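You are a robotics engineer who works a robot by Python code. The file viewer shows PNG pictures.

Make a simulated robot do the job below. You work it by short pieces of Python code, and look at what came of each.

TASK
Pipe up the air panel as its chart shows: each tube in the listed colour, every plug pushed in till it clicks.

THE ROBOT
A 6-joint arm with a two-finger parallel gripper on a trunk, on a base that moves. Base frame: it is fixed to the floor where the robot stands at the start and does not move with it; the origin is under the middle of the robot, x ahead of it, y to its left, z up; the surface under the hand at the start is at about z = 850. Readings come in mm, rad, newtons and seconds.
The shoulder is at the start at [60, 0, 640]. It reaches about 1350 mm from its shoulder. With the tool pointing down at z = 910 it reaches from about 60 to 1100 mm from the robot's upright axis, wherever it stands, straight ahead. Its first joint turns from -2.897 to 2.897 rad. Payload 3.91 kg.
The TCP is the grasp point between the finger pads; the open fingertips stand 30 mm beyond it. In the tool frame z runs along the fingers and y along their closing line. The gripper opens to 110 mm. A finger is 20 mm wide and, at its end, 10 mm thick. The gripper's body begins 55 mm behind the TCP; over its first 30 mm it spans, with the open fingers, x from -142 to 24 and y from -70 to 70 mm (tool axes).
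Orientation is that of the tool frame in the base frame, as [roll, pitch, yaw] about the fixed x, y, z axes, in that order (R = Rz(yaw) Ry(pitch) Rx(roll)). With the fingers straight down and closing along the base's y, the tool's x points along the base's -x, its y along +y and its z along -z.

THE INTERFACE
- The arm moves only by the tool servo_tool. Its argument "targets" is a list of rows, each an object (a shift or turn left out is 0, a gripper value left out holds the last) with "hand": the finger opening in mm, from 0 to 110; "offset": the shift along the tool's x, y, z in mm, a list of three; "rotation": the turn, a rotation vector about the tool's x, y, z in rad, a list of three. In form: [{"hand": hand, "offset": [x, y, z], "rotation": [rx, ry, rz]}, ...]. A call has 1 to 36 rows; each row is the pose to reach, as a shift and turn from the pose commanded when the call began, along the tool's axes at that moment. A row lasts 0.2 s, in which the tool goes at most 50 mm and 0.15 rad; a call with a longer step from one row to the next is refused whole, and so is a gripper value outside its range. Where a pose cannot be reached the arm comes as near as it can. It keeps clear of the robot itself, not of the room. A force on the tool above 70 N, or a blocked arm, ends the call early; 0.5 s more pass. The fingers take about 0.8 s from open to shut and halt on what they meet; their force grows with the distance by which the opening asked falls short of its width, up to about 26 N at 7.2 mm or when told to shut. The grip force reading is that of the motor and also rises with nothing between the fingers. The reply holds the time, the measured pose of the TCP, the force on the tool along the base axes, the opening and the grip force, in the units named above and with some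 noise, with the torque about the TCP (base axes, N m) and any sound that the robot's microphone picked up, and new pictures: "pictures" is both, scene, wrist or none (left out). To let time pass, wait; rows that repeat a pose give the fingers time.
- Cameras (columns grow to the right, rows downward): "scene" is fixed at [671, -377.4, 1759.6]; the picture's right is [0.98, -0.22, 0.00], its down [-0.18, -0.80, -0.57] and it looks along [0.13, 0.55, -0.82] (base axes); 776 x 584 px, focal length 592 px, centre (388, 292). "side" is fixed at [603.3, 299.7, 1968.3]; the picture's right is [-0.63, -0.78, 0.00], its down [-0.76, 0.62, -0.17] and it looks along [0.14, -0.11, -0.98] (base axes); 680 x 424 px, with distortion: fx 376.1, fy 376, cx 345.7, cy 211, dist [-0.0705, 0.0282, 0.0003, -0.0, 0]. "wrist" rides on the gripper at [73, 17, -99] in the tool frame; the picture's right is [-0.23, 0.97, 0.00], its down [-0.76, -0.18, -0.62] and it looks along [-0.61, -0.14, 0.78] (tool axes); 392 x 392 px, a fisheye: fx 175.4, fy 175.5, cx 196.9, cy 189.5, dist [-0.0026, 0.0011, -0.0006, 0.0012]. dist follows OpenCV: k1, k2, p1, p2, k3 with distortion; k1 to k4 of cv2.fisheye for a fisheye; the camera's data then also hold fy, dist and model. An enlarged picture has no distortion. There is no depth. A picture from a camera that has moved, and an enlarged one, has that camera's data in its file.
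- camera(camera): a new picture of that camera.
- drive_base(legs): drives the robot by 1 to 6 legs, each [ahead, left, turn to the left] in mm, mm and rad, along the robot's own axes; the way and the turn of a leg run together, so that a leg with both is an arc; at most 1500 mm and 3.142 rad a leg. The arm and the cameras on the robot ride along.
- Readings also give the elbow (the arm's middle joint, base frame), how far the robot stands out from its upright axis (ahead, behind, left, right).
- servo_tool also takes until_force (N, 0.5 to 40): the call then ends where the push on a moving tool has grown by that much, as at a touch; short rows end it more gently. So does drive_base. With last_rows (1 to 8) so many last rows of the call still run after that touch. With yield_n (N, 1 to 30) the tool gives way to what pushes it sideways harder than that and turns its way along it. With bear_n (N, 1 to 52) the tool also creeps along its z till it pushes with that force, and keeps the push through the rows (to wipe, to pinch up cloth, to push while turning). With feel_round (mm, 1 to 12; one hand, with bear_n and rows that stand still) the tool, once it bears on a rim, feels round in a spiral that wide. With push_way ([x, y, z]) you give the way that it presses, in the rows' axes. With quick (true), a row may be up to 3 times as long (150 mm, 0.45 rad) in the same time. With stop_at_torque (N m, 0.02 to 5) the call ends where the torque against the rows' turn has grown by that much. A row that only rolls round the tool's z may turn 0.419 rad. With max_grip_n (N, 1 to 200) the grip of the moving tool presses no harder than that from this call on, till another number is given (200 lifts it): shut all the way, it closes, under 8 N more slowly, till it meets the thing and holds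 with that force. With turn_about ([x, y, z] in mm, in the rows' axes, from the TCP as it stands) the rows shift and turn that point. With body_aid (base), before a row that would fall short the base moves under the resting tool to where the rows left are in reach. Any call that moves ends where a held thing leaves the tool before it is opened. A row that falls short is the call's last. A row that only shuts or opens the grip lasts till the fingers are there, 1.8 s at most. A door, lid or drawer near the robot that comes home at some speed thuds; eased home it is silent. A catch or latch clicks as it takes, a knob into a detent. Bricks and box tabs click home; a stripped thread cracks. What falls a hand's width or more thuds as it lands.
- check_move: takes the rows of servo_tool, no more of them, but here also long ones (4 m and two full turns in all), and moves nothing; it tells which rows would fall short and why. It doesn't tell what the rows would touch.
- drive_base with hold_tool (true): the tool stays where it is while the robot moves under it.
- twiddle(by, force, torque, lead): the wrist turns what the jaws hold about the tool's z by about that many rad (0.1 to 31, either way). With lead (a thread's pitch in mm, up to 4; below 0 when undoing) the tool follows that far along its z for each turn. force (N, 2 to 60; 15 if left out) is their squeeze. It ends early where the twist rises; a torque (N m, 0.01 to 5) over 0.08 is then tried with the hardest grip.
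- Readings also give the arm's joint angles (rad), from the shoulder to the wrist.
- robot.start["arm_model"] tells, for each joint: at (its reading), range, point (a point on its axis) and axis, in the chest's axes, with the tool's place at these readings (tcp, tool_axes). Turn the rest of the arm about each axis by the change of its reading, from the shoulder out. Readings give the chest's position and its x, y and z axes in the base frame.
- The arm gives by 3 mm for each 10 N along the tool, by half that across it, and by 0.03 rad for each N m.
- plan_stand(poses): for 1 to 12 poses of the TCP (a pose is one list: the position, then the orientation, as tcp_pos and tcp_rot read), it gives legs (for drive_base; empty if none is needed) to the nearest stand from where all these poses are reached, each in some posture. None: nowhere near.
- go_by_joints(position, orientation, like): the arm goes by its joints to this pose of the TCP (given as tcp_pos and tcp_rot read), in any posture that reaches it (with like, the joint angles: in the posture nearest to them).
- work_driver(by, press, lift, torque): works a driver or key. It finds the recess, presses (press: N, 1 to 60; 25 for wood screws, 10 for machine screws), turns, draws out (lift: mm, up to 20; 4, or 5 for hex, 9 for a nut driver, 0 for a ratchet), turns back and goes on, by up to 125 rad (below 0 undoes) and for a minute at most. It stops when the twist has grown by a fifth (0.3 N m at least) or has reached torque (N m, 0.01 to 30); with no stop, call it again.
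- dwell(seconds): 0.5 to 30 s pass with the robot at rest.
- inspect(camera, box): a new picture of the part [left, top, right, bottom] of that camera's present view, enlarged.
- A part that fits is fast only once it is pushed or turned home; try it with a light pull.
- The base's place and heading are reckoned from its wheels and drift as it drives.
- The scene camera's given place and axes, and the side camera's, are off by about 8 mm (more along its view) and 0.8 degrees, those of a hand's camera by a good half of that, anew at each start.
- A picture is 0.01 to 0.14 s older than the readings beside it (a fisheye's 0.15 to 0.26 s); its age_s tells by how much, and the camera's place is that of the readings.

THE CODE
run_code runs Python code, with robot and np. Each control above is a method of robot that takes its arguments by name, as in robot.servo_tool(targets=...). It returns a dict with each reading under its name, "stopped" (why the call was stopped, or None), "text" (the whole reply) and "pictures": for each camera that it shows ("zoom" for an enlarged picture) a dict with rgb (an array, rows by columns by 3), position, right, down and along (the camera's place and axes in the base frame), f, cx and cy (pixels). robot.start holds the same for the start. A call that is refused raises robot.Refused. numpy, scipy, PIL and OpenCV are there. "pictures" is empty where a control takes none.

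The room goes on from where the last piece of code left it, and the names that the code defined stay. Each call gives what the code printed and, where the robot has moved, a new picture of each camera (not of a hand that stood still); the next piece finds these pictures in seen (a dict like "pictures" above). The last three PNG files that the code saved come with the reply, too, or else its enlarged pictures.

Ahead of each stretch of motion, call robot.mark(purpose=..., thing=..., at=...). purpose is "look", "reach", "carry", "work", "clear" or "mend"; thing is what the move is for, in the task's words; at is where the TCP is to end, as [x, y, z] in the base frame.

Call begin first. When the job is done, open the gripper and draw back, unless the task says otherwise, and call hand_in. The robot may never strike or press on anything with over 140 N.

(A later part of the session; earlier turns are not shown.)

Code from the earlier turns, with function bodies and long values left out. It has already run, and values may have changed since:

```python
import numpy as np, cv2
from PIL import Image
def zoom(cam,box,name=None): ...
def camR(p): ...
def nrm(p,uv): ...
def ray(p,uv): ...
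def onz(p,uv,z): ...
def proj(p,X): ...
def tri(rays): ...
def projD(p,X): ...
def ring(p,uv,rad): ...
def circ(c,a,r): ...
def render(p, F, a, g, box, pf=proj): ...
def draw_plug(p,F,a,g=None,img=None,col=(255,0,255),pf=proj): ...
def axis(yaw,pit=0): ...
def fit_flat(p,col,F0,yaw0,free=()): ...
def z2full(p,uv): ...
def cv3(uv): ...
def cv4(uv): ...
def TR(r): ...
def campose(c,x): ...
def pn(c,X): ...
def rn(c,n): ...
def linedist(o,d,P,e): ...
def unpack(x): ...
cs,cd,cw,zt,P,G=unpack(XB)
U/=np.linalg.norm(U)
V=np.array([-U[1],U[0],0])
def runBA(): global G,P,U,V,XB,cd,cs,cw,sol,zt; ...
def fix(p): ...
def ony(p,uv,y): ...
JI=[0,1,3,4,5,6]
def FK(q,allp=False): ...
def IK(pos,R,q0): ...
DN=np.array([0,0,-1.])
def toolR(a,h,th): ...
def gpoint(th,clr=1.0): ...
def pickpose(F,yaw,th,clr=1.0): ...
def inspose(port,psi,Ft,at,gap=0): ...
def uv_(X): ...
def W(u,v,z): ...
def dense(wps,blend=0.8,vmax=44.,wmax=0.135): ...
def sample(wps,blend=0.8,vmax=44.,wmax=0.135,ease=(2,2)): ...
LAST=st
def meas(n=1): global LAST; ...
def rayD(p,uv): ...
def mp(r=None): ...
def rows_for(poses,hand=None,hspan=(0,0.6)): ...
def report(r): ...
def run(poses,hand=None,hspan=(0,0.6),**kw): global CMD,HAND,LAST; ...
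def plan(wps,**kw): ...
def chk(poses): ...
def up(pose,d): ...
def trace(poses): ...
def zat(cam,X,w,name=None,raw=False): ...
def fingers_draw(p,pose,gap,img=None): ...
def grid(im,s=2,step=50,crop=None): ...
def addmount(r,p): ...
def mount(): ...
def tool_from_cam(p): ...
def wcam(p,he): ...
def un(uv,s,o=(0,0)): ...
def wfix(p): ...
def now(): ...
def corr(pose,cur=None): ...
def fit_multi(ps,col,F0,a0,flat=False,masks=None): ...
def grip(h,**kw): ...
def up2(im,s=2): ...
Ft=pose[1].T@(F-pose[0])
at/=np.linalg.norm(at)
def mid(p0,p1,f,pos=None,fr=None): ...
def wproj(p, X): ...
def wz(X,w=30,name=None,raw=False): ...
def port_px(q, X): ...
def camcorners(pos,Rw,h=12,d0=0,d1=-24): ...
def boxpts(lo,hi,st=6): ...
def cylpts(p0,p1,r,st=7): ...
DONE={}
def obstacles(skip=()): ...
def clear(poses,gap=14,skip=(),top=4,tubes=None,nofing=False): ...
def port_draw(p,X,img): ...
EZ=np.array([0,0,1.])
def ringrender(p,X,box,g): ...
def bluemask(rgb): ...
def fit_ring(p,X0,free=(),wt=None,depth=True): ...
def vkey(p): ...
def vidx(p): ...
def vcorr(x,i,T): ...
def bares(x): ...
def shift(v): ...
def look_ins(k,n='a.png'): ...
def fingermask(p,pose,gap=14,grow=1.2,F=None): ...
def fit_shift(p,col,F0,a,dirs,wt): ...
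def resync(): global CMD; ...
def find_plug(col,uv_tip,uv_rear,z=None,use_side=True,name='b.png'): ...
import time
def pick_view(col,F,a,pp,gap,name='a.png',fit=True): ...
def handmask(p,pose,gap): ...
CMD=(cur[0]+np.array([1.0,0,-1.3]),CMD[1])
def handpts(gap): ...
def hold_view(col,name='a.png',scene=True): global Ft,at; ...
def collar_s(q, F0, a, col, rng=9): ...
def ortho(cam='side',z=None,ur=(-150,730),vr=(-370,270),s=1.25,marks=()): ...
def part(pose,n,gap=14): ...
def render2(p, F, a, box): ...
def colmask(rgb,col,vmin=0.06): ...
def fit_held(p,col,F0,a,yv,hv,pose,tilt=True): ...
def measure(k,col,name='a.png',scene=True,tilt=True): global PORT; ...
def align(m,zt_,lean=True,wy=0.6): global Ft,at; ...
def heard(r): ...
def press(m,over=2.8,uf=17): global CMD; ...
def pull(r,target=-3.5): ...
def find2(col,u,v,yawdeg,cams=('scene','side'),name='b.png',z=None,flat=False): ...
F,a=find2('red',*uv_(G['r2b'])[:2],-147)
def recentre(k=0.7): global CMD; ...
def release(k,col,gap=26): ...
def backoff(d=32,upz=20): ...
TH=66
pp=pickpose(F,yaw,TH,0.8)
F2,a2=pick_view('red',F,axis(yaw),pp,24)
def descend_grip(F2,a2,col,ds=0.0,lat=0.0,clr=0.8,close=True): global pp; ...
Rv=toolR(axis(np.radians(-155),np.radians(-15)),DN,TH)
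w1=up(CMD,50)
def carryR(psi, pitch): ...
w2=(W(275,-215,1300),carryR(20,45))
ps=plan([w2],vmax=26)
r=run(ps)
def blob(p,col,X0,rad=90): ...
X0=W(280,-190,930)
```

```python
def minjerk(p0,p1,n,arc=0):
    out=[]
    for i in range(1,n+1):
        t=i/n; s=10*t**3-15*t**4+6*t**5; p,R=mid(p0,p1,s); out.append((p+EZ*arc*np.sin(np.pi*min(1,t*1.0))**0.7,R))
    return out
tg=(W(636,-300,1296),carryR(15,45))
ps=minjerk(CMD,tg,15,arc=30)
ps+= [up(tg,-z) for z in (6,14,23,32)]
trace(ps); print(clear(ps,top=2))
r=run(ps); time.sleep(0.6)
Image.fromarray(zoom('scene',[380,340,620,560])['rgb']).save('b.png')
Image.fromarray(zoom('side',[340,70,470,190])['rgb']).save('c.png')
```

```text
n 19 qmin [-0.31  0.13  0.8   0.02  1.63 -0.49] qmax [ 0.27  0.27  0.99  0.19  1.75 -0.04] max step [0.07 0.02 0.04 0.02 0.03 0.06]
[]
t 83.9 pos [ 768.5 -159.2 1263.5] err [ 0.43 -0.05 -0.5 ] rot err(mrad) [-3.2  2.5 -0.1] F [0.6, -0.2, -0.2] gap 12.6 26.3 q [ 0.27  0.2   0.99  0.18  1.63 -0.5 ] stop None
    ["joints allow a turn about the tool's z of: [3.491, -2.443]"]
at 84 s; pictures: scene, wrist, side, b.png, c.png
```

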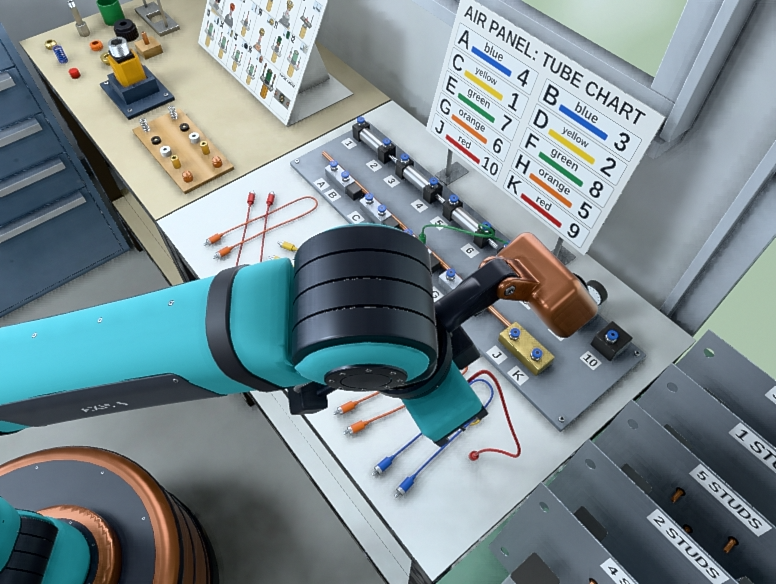

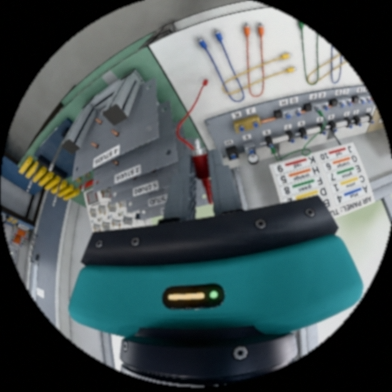

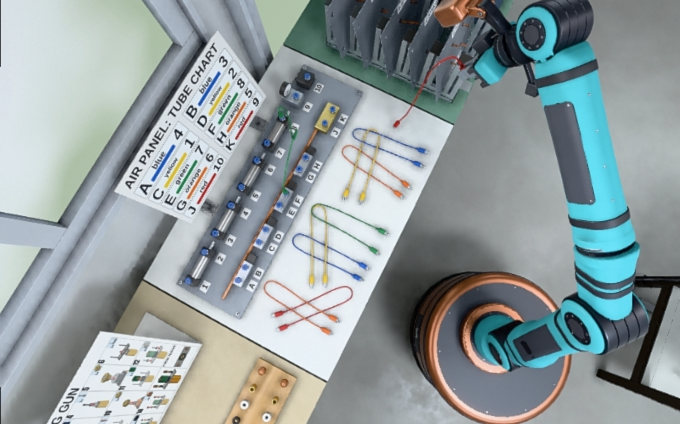

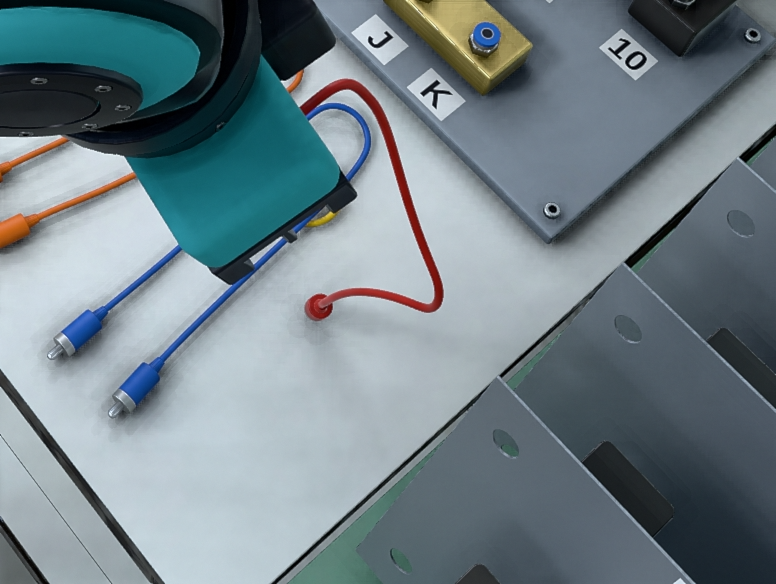

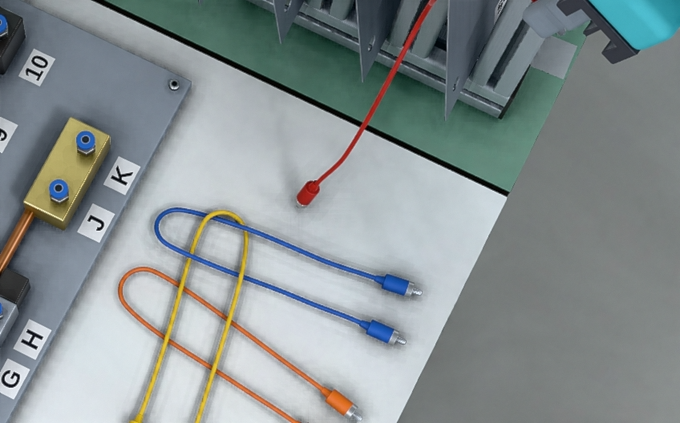

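```python
def standing(col,X0):
    qs=zat('scene',X0,60); qd=zat('side',X0,45); a_,b_=blob(qs,col,X0),blob(qd,col,X0)
    X,e=tri([(qs['position'],ray(qs,a_)),(qd['position'],ray(qd,b_))]); print(uv_(X),np.round(e,1)); return X,qs,qd
X,qs,qd=standing('red',W(625,-190,872))
F,a=fit_multi([qs,qd],'red',X+DN*15,DN+np.array([0.1,0.3,0])); print(uv_(F),a@U,a@V,a[2])
```

```text
Traceback (most recent call last):
  File "code54", line 5, in <module>
    X,qs,qd=standing('red',W(625,-190,872))
            ~~~~~~~~^^^^^^^^^^^^^^^^^^^^^^^
  File "code54", line 4, in standing
    X,e=tri([(qs['position'],ray(qs,a_)),(qd['position'],ray(qd,b_))]); print(uv_(X),np.round(e,1)); return X,qs,qd
                             ~~~^^^^^^^
  File "code4", line 12, in ray
    n=nrm(p,uv); d=np.array([n[0],n[1],1.0])@camR(p); return d/np.linalg.norm(d)
  File "code4", line 10, in nrm
    return np.stack([(uv[...,0]-p['cx'])/p['f'],(uv[...,1]-p['cy'])/p.get('fy',p['f'])],-1)
                      ~~^^^^^^^
IndexError: too many indices for array: array is 0-dimensional, but 1 were indexed
at 84 s; pictures: 318_zoom.png, 319_zoom.png
```

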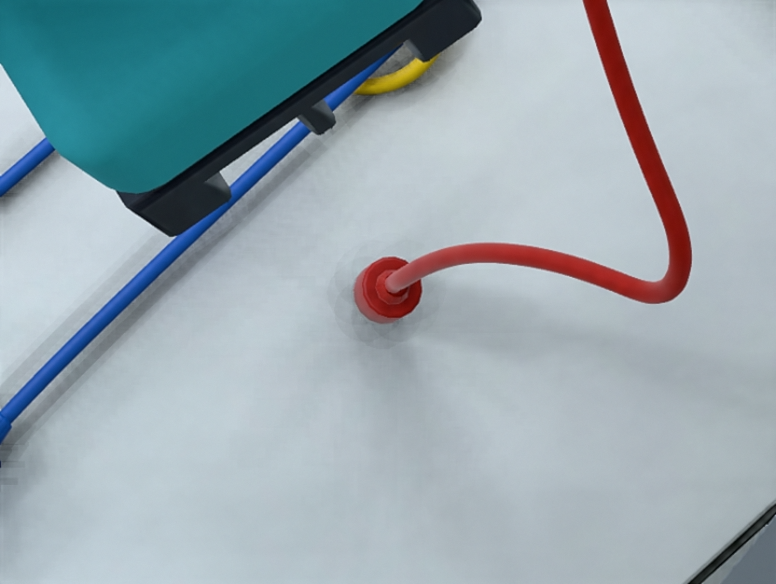

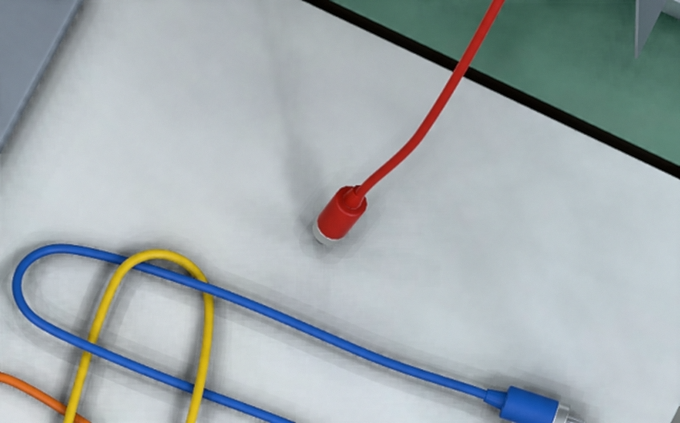

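```python
PSI=-25
hov=inspose(P['K'],PSI,Ft,at,gap=9+6)
ps=minjerk(CMD,(W(640,-380,1279),CMD[1]),6)
r=run(ps); time.sleep(0.3)
qs=zat('scene',W(635,-240,872),60); print(uv_(onz(qs,blob(qs,'red',W(635,-240,872)),872)))
```

```text
t 86.0 pos [ 696.3 -196.  1278.3] err [-0.5  -0.29 -0.7 ] rot err(mrad) [-3.2  2.5 -0.1] F [0.2, -0.1, 0.0] gap 12.6 25.2 q [ 0.36  0.11  1.08  0.21  1.65 -0.58] stop None
    ["joints allow a turn about the tool's z of: [3.491, -2.443]"]
[ 640.86 -318.91  872.  ]
at 86 s; pictures: scene, wrist, side, 321_zoom.png
```

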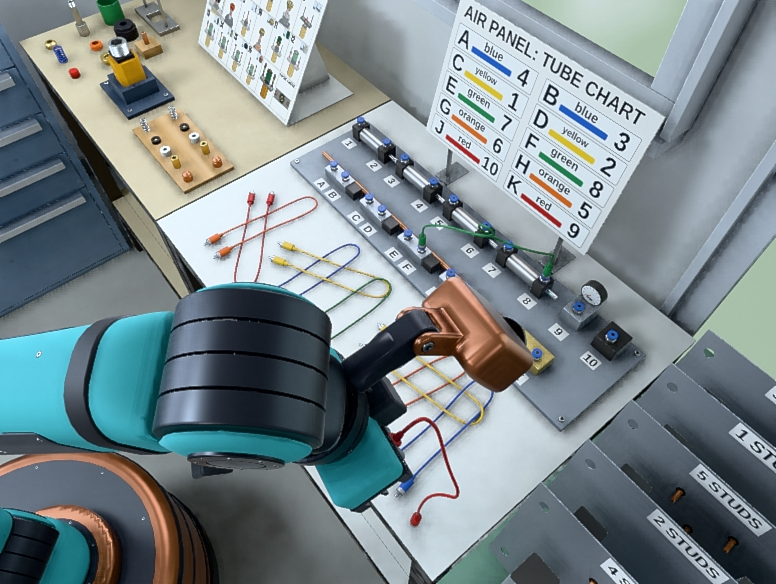

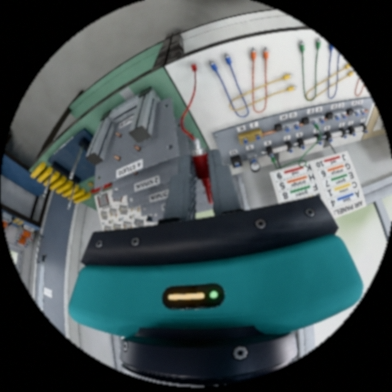

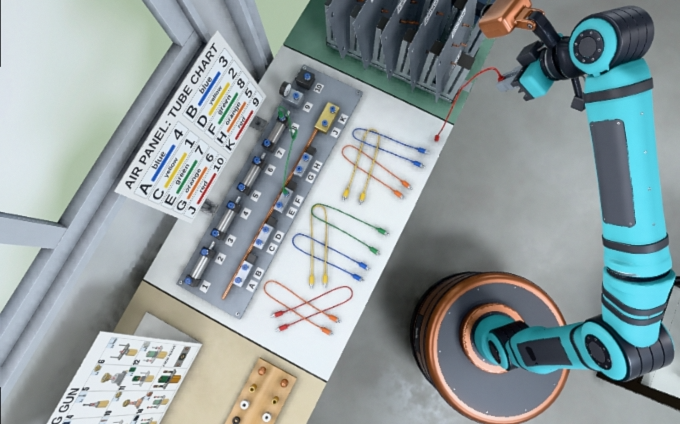

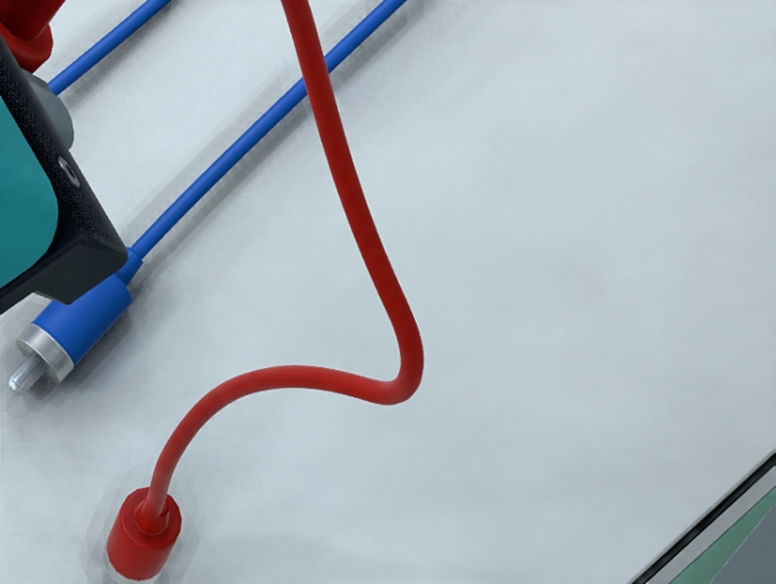

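```python
wps=[(W(640,-275,1266),carryR(10,48)),(W(630,-175,1215),carryR(0,58)),(W(605,-75,1115),carryR(-14,75)),(hov[0]+EZ*75-V*12,carryR(-24,88)),up(hov,25),hov]
ps=plan(wps,blend=1.5,vmax=36,ease=(2,3)); trace(ps); print(clear(ps,skip=('K',)))
robot.mark(purpose='carry',thing='red tube, plug for port K',at=[float(v) for v in hov[0]])
r=run(ps); time.sleep(0.3)
m=measure('K','red')
```

```text
n 19 qmin [-0.15  0.13  0.99 -1.38  0.54 -0.56] qmax [0.35 0.34 1.6  0.21 1.64 1.61] max step [0.04 0.04 0.06 0.24 0.13 0.27]
[('fing', 'portJ', 29.3, 18), ('fing', 'blkK', 31.7, 18), ('fing', 'blkJ', 34.9, 18), ('cam', 'panel', 49.8, 18)]
t 91.1 pos [990.4  36.1 940.3] err [-0.17  0.73 -0.22] rot err(mrad) [3.7 3.4 1.9] F [0.7, -0.1, -0.3] gap 12.6 26.1 q [-0.15  0.33  1.61 -1.37  0.54  1.6 ] stop None
    ["joints allow a turn about the tool's z of: [1.396, -4.538]"]
slip -0.1 model y,h,z [-0.54 -2.52 15.42]  wrist y,z [ 0.23 14.92]
scene y,h of collar [-0.42 -2.19]  h of grip point -1.99 lean in grip -0.7 deg axis [  -14.     8. -1000.]
at 92 s; pictures: scene, wrist, side, a.png
```

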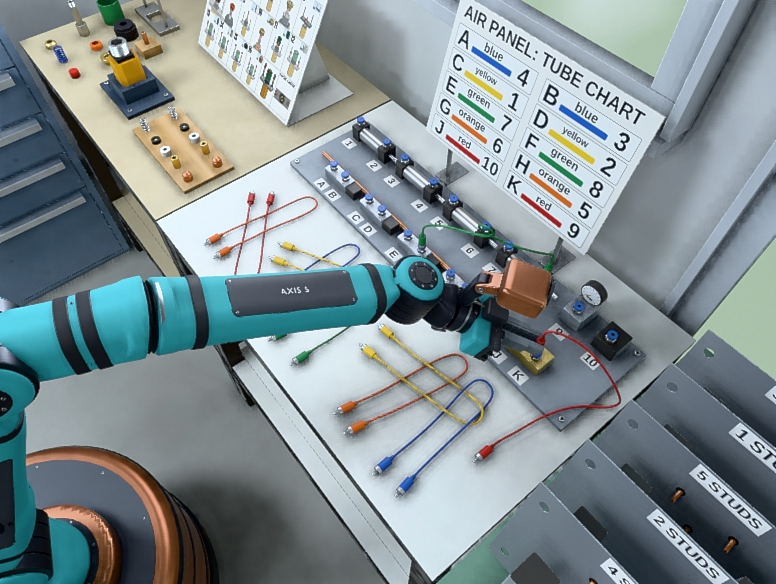

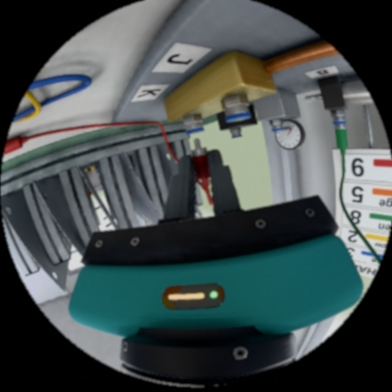

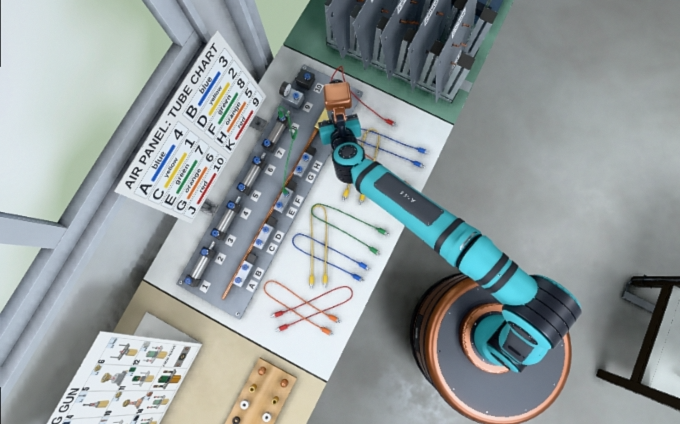

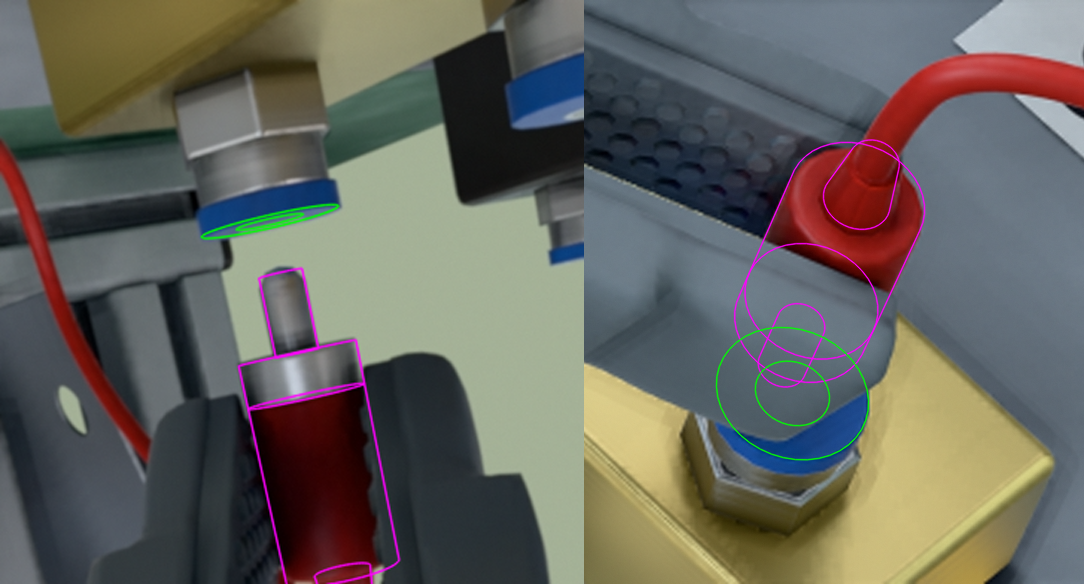

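```python
def plug_in(k,col,m,scene=True,tilt=True,lean_min=1.5):
    lean=abs(np.degrees(m['b']@m['hv']))>lean_min
    if not lean and m['ds'] is not None:
        m=dict(m); m['ds']=m['ds']-np.array([0,(m['b']@m['hv'])*8]); m['b']=m['ah']
    tg=align(m,11.0,lean=lean)
    robot.mark(purpose='work',thing='%s plug into port %s'%(col,k),at=[float(v) for v in tg[0]-[0,0,11]])
    r=run([mid(CMD,tg,0.6),tg]); time.sleep(0.3)
    m=measure(k,col,'b.png',scene=scene,tilt=tilt and lean)
    off=np.hypot(m['y'],m['ds'][1] if m['ds'] is not None else 0)
    if off>2.2 or m['z']<9.3: print('not pressed: off',off); return m,r
    r=press(m)
    if any('snap' in h or 'click' in h for h in heard(r)):
        r=pull(r); time.sleep(0.3)
        Image.fromarray(up2(zoom('wrist',[162,108,234,180])['rgb'],1.3)).save('c.png')
    else: print('NO CLICK'); time.sleep(0.3); m=measure(k,col,'c.png',scene=scene)
    return m,r
m,r=plug_in('K','red',m)
```

```text
t 92.5 pos [992.4  35.1 936.5] err [-0.11  0.5  -0.09] rot err(mrad) [ 2.2  4.1 -0.7] F [0.3, 0.2, 0.5] gap 12.6 26.5 q [-0.15  0.34  1.61 -1.38  0.54  1.61] stop None
    ["joints allow a turn about the tool's z of: [1.396, -4.538]"]
slip 0.0 model y,h,z [-0.24  0.95 11.02]  wrist y,z [-0.08 11.1 ]
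scene y,h of collar [-0.3   0.73]  h of grip point 0.73 lean in grip -0.0 deg axis [   -3.     4. -1000.]
t 94.4 pos [990.7  35.6 924.4] err [-1.26  0.46  1.7 ] rot err(mrad) [-2.2 -8.2  3. ] F [0.8, -0.5, 9.3] gap 12.6 26.4 q [-0.15  0.34  1.63 -1.44  0.53  1.68] stop None
    ["joints allow a turn about the tool's z of: [1.222, -4.712]", 'heard: snap']
torque [-0.13, -0.27, -0.03]
t 95.3 pos [991.   35.5 924.7] err [-0.96  0.36 -3.76] rot err(mrad) [1.8 3.2 2.3] F [-0.1, 1.1, -3.0] gap 12.6 26.3 q [-0.15  0.34  1.62 -1.41  0.53  1.65] stop None
    ["joints allow a turn about the tool's z of: [1.396, -4.538]"]
pull: rose 1.4 for 5.8 commanded
at 95 s; pictures: scene, wrist, side, b.png, c.png
```

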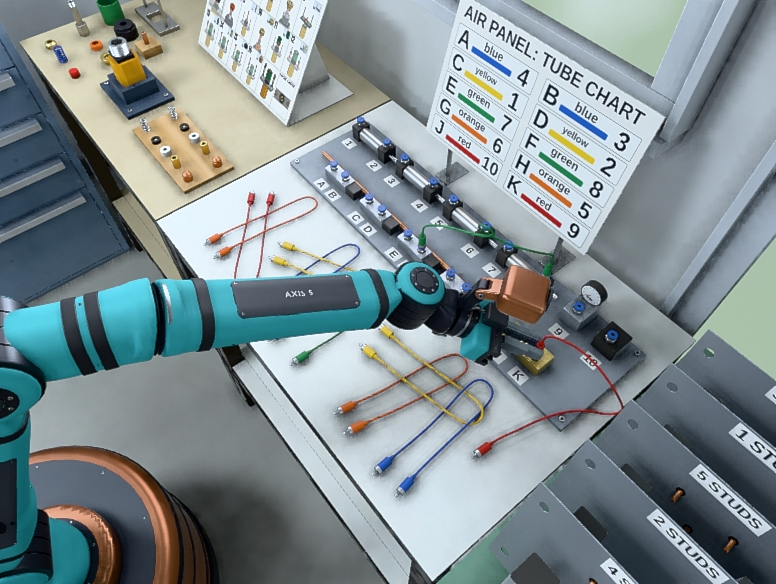

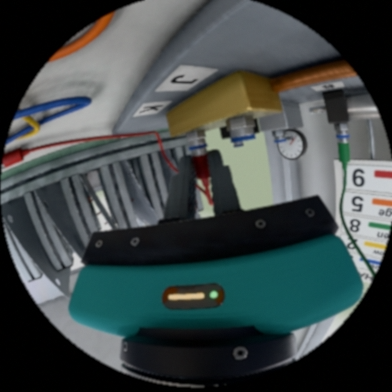

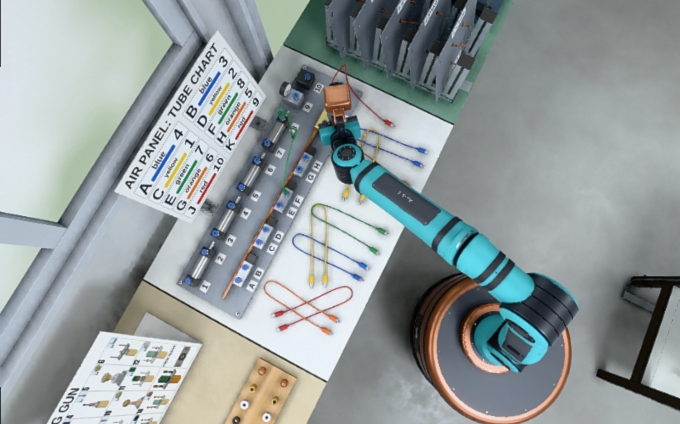

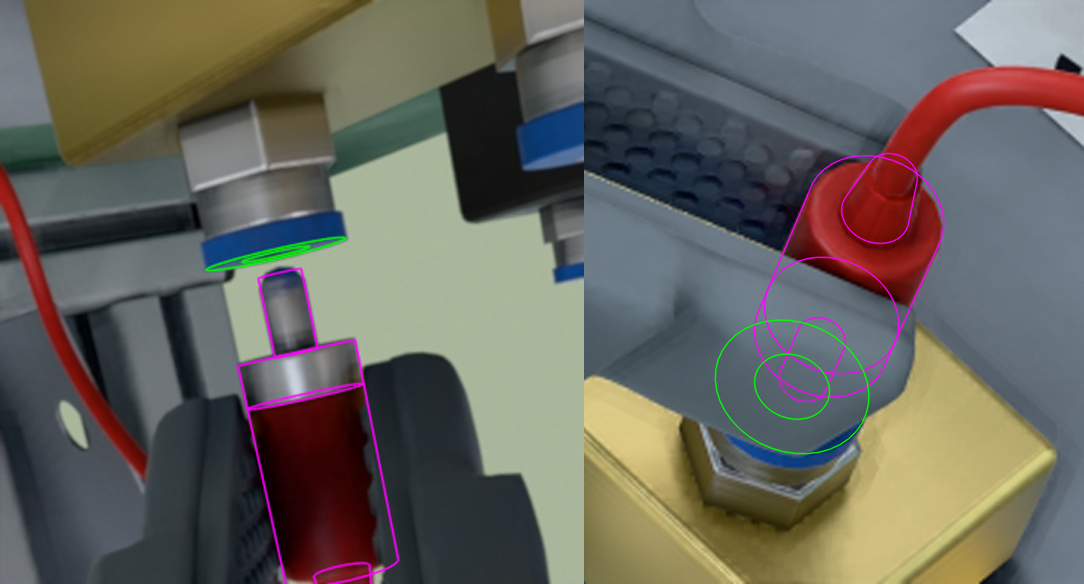

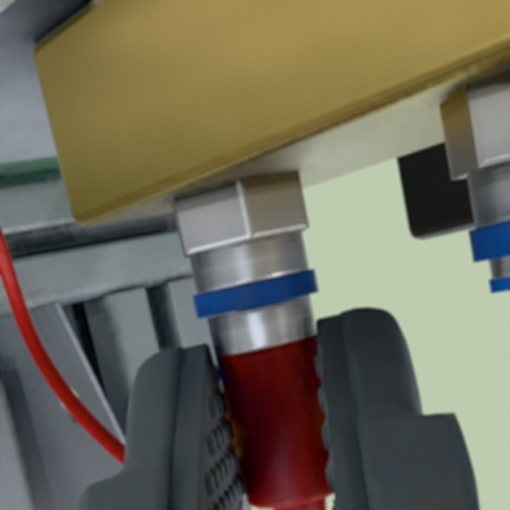

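```python
def colmask(rgb,col,vmin=0.06):
    hsv=cv2.cvtColor(np.ascontiguousarray(rgb),cv2.COLOR_RGB2HSV).astype(float)
    h=hsv[...,0]*2; s=hsv[...,1]/255; v=hsv[...,2]/255
    hc={'red':357,'orange':21,'yellow':50,'green':142,'blue':220}[col]
    hw={'red':15,'orange':14,'yellow':16,'green':30,'blue':18}[col]
    dh=np.abs((h-hc+180)%360-180); s0=0.42 if col=='blue' else 0.28
    return np.clip((s-s0)/0.3,0,1)*(dh<hw)*(v>vmin)
F,a=find_plug('red',(474,461),(494,446))
yaw=np.arctan2(a[1],a[0]); F[2]=zt+7
DONE['K']='red'
for th in (64,66,68): print(th,clear([pickpose(F,yaw,th,0.8)],gap=26,nofing=True,top=3))
Ft2,at2=gpoint(66)
for psi in (-30,-25,-20,-15,-10,0): ip=inspose(P['9'],psi,Ft2,at2); print(psi,clear([ip],skip=('9',),top=4),IK(*ip,LAST['joint angles'])[0][JI])
marks=[(part(inspose(P['9'],-15,Ft2,at2),n),n) for n in ('cam','body','neck')]
Image.fromarray(ortho('scene',z=935,ur=(200,740),vr=(-200,220),s=1.6,marks=marks)).save('a.png')
Image.fromarray(ortho('side',z=935,ur=(200,740),vr=(-200,220),s=1.6,marks=marks)).save('c.png')
```

```text
F [871.38 -98.64 856.86] uv [ 623.34 -180.94  856.86] yaw -159.5 pitch -1.1
64 [('orange', 'panel', 4.7, 0), ('orange', 'blkK', 13.9, 0), ('orange', 'table', 16.7, 0)]
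66 [('orange', 'panel', 10.1, 0), ('orange', 'blkK', 13.9, 0), ('orange', 'table', 22.1, 0)]
68 [('orange', 'blkK', 13.9, 0), ('orange', 'panel', 15.4, 0), ('orange', 'table', 27.4, 0)]
-30 [('fing', 'gauge', 4.9, 0), ('body', 'port8', 5.2, 0), ('cam', 'blkH', 6.7, 0), ('cam', 'portH', 7.4, 0)] [-0.22  0.55  1.29 -1.24  0.71  1.5 ]
-25 [('cam', 'blkH', 2.2, 0), ('cam', 'portH', 3.8, 0), ('fing', 'gauge', 5.4, 0), ('body', 'port8', 9.2, 0)] [-0.2   0.53  1.32 -1.24  0.61  1.47]
-20 [('cam', 'blkH', 2.2, 0), ('cam', 'portH', 4.2, 0), ('fing', 'gauge', 6.0, 0), ('cam', 'pipe', 12.7, 0)] [-0.18  0.51  1.35 -1.24  0.51  1.43]
-15 [('cam', 'blkH', 2.2, 0), ('fing', 'gauge', 6.8, 0), ('cam', 'portH', 12.6, 0), ('body', 'portK', 15.5, 0)] [-0.16  0.5   1.38 -1.22  0.41  1.37]
-10 [('cam', 'blkH', 5.2, 0), ('body', 'portK', 7.3, 0), ('fing', 'gauge', 7.7, 0), ('fing', 'blk9', 17.3, 0)] [-0.14  0.49  1.4  -1.17  0.32  1.28]
0 [('body', 'portK', 0.5, 0), ('fing', 'gauge', 9.7, 0), ('cam', 'blkJ', 11.7, 0), ('fing', 'blk9', 17.3, 0)] [-0.1   0.47  1.42 -0.74  0.14  0.78]
at 95 s; pictures: b.png, a.png, c.png
```

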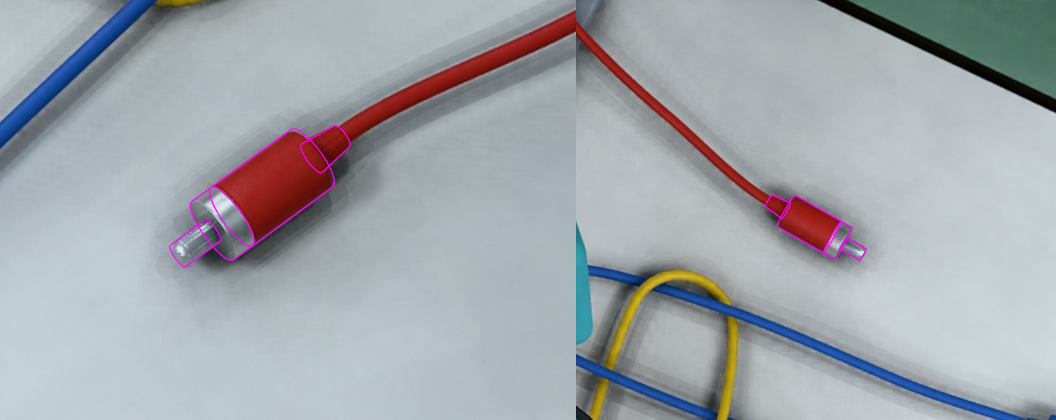

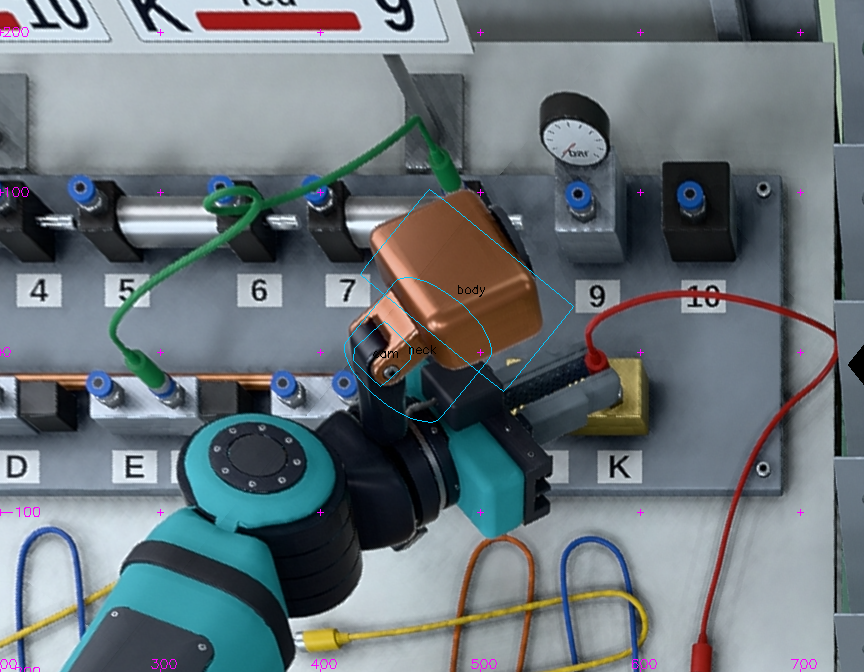

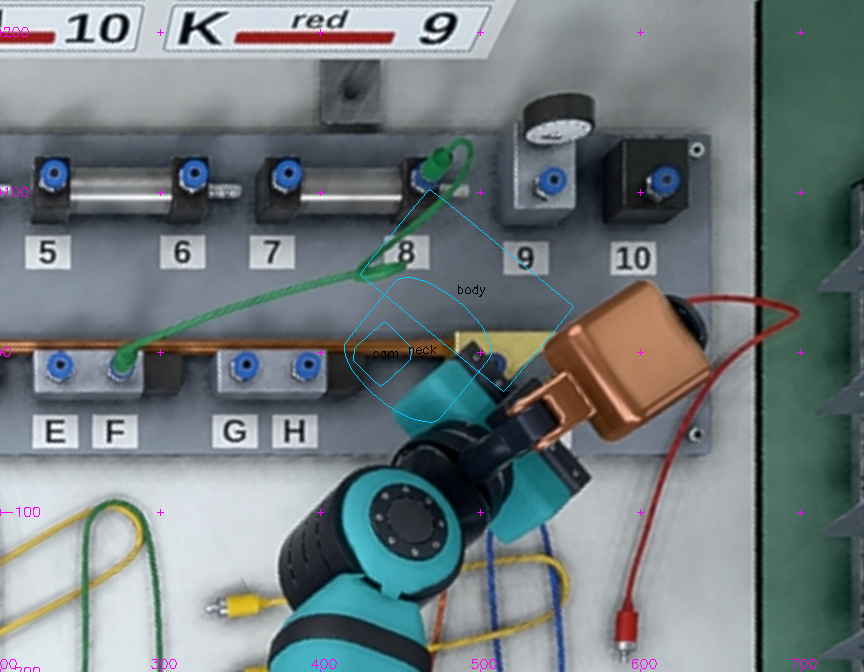

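```python
def skel_pts(p,col,step=3):
    m=(colmask(p['rgb'],col,0.12)>0.5).astype(np.uint8)
    dt=cv2.distanceTransform(m,cv2.DIST_L2,3); ridge=(dt>=cv2.dilate(dt,np.ones((3,3)))-0.4)&(m>0)
    ys,xs=np.nonzero(ridge); return np.c_[xs,ys][::step].astype(float),m
def tubes3d(cols,sbox,dbox,zr=(862,1200),vr=(-260,260)):
    ps=fix(zoom('scene',sbox)); pd=fix(zoom('side',dbox)); out={}
    for col in cols:
        pts,_=skel_pts(ps,col,2); _,md=skel_pts(pd,col); md=cv2.dilate(md,np.ones((2,2),np.uint8)); zs=np.arange(*zr,2.0); res=[]
        for uv in pts:
            d=ray(ps,uv); X=ps['position']+np.outer((zs-ps['position'][2])/d[2],d); w=np.round(proj(pd,X)).astype(int)
            vv=(X-P['A'])@V
            ok=(w[:,0]>=0)&(w[:,0]<md.shape[1])&(w[:,1]>=0)&(w[:,1]<md.shape[0])&(vv>vr[0])&(vv<vr[1]); hit=np.zeros(len(zs),bool); hit[ok]=md[w[ok,1],w[ok,0]]>0
            idx=np.nonzero(hit)[0]
            for g in np.split(idx,np.nonzero(np.diff(idx)>1)[0]+1):
                if 0<len(g)<14: res.append(X[g].mean(0))
        out[col]=np.array(res).reshape(-1,3)
    return out,ps,pd
RGBC={'red':(200,0,0),'green':(0,140,40),'orange':(255,130,0),'yellow':(190,170,0),'blue':(0,60,230)}
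def plot3(T_,poses=(),name='a.png',ur=(-150,750),s=1.0,gap=14):
    Wd=int((ur[1]-ur[0])*s); top=np.full((int(560*s),Wd,3),255,np.uint8); fr=np.full((int(380*s),Wd,3),255,np.uint8)
    ft=lambda q:(int((q[0]-ur[0])*s),int((260-q[1])*s)); ff=lambda q:(int((q[0]-ur[0])*s),int((1220-q[2])*s))
    for k in P:
        q=uv_(P[k]); cv2.circle(top,ft(q),int(8*s),(0,0,0),1); cv2.putText(top,k,(ft(q)[0]-6,ft(q)[1]+24),0,0.45,(0,0,0),1); cv2.circle(fr,ff(q),2,(0,0,0),-1)
    for z in range(850,1220,50): cv2.line(fr,ff((ur[0],0,z)),ff((ur[1],0,z)),(225,225,225),1); cv2.putText(fr,str(z),(0,ff((0,0,z))[1]),0,0.4,(90,90,90),1)
    for v in range(-300,260,100): cv2.line(top,ft((ur[0],v)),ft((ur[1],v)),(225,225,225),1); cv2.putText(top,str(v),(0,ft((0,v))[1]),0,0.4,(90,90,90),1)
    for u in range(-100,750,100): cv2.line(top,ft((u,-300)),ft((u,260)),(225,225,225),1); cv2.putText(top,str(u),ft((u,245)),0,0.4,(90,90,90),1)
    for pose in poses:
        for n,pts in handpts(gap).items():
            Q=np.array([uv_(x) for x in (pts@pose[1].T+pose[0])[::3]])
            for im,f in ((top,ft),(fr,ff)): cv2.polylines(im,[cv2.convexHull(np.array([f(q) for q in Q],np.int32))],True,(150,150,150),1)
    for col,X in T_.items():
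        for x in X:
            q=uv_(x); cv2.circle(top,ft(q),1,RGBC[col],-1); cv2.circle(fr,ff(q),1,RGBC[col],-1)
    Image.fromarray(np.vstack([top,fr])).save(name)
T3,ps_,pd_=tubes3d(['green'],[400,180,580,300],[255,95,335,215],vr=(-80,260))
plot3(T3,[inspose(P['9'],-15,Ft2,at2),inspose(P['7'],-40,Ft2,at2)])
```

```text
at 95 s; pictures: a.png
```

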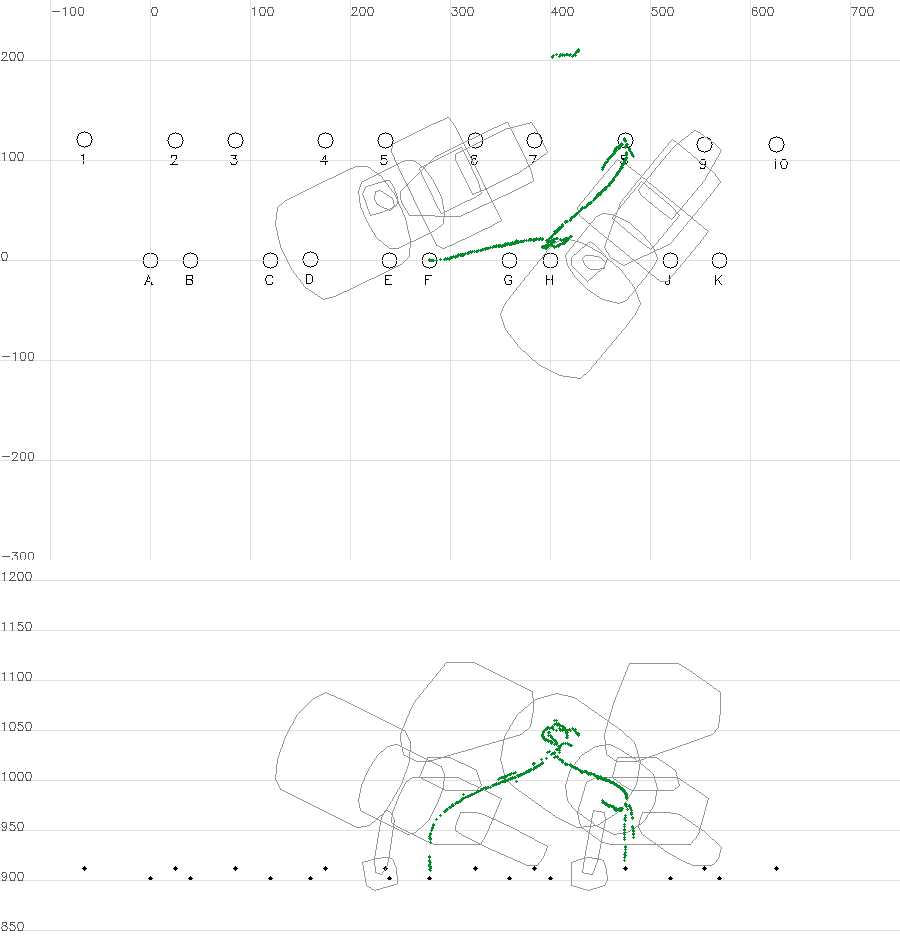

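```python
TH=66; pp=pickpose(F,yaw,TH,0.8)
r=release('K','red')
w1=backoff(); w2=mid(CMD,pp,0.5,pos=W(585,-135,1000),fr=0.5)
ps=plan([w1,w2,up(pp,70),up(pp,18)],blend=1.4); trace(ps); print(clear(ps[1:],gap=26,tubes=T3))
robot.mark(purpose='reach',thing='red tube, second plug',at=[float(v) for v in pp[0]])
r=run(ps,hand=26,hspan=(0.4,0.8))
F2,a2=pick_view('red',F,axis(yaw),pp,26,name='b.png')
if np.linalg.norm(F2-F)<3: r=descend_grip(F2,a2,'red',ds=0.5)
```

```text
t 96.2 pos [991.4  34.3 927.1] err [-0.56 -0.84 -0.36] rot err(mrad) [1.  4.7 1.4] F [-0.3, 0.7, -0.4] gap 25.9 0.1 q [-0.15  0.34  1.62 -1.4   0.53  1.64] stop None
    ["joints allow a turn about the tool's z of: [1.222, -4.538]"]
n 17 qmin [-0.16  0.26  1.06 -1.38  0.54 -0.44] qmax [ 0.07  0.58  1.64 -0.13  1.87  1.62] max step [0.03 0.05 0.06 0.28 0.14 0.34]
[('fing', 'portK', 10.0, 0), ('orange', 'blkK', 15.3, 15), ('fing', 'table', 18.8, 15), ('fing', 'portJ', 22.6, 0)]
t 100.1 pos [892.6 -90.1 899.7] err [-1.87 -0.07 -0.77] rot err(mrad) [ 2.  -1.2  2. ] F [0.7, 0.2, 1.1] gap 25.9 0.0 q [ 0.07  0.57  1.12 -0.17  1.83 -0.44] stop None
    ["joints allow a turn about the tool's z of: [3.142, -2.269]"]
wrist sees plug at [ 0.4  -0.03  0.  ] yaw -0.1
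t 101.2 pos [896.  -89.6 881.5] err [ 0.55 -0.46 -1.12] rot err(mrad) [ 2.  -1.3  3.9] F [-0.7, -0.3, 0.1] gap 25.9 0.0 q [ 0.07  0.57  1.15 -0.17  1.79 -0.43] stop None
    ["joints allow a turn about the tool's z of: [3.142, -2.269]"]
t 101.8 pos [896.1 -89.7 881. ] err [ 0.65 -0.56 -1.62] rot err(mrad) [ 2.  -1.3  3.9] F [0.1, -0.2, 0.1] gap 13.0 25.8 q [ 0.07  0.57  1.15 -0.17  1.79 -0.43] stop None
    ['mean force: [-0.08, -0.27, 0.27]', "joints allow a turn about the tool's z of: [3.142, -2.269]"]
s 0.7999999999999652 Ft [13.01  0.   33.33] nominal [12.15  0.   33.29] theta 66.00877569360591
at 102 s; pictures: scene, wrist, side, b.png, a.png
```

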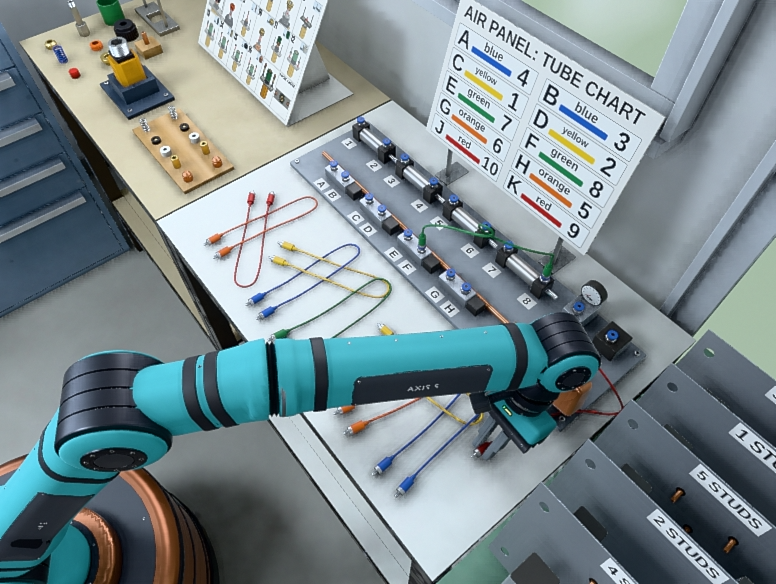

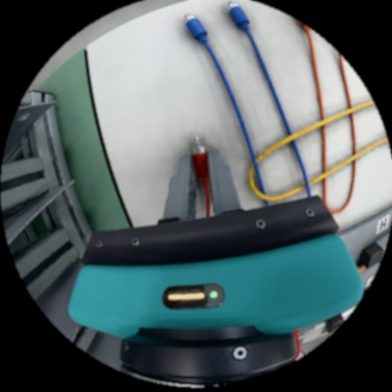

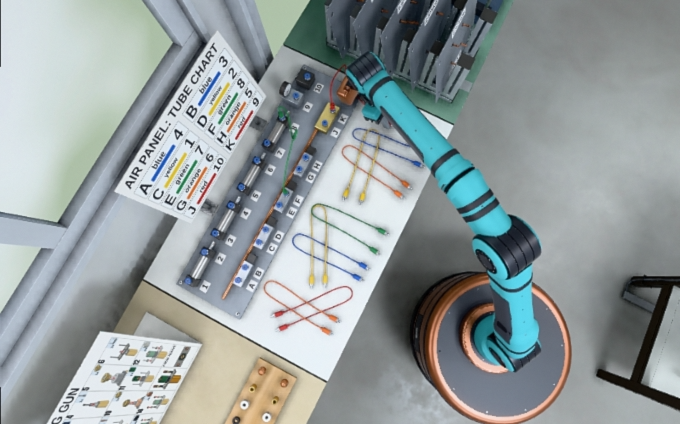

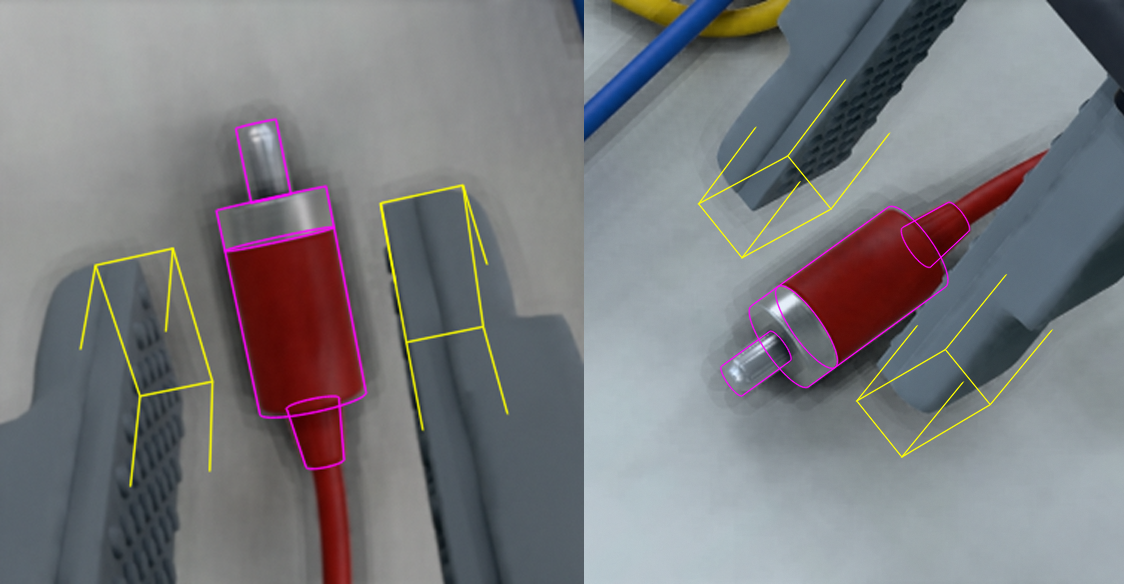

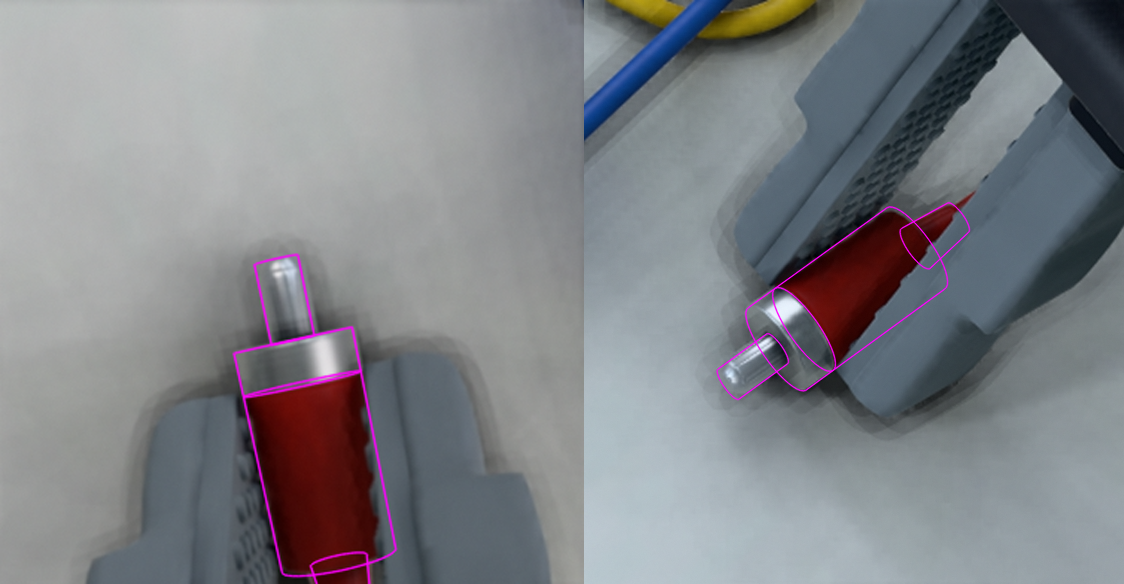

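```python
PSI=-11
hov=inspose(P['9'],PSI,Ft,at,gap=9+6)
wps=[(CMD[0]+EZ*60,CMD[1]),(W(612,-70,1050),carryR(-2,50)),(hov[0]+U*35-V*35+EZ*85,carryR(-10,84)),(hov[0]+U*6-V*4+EZ*32,hov[1]),hov]
ps=plan(wps,blend=1.4,vmax=36,ease=(2,3)); trace(ps); print(clear(ps[1:],skip=('9',),tubes=T3,top=6))
robot.mark(purpose='carry',thing='red tube, plug for port 9',at=[float(v) for v in hov[0]])
r=run(ps); time.sleep(0.3)
m=measure('9','red')
```

```text
n 19 qmin [-0.15  0.4   1.03 -1.12  0.35 -0.43] qmax [0.07 0.59 1.37 0.   1.86 1.23] max step [0.03 0.03 0.04 0.24 0.16 0.25]
[('body', 'green', -1.2, 17), ('wrist', 'green', 7.9, 17), ('fing', 'gauge', 9.1, 17), ('body', 'portK', 16.5, 17), ('cam', 'blkH', 19.5, 17), ('neck', 'green', 20.4, 16)]
t 106.9 pos [1088.8   91.6  951.7] err [-0.23  1.05 -0.08] rot err(mrad) [-1.2  1.3 -1.9] F [0.0, -0.1, -0.4] gap 12.9 26.1 q [-0.15  0.47  1.38 -1.11  0.35  1.23] stop None
    ["joints allow a turn about the tool's z of: [1.745, -4.189]"]
slip -0.2 model y,h,z [ 1.15 -1.48 15.85]  wrist y,z [ 0.79 15.29]
scene y,h of collar [ 0.9  -1.58]  h of grip point -1.18 lean in grip -1.4 deg axis [  -26.     5. -1000.]
at 107 s; pictures: scene, wrist, side, a.png
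```

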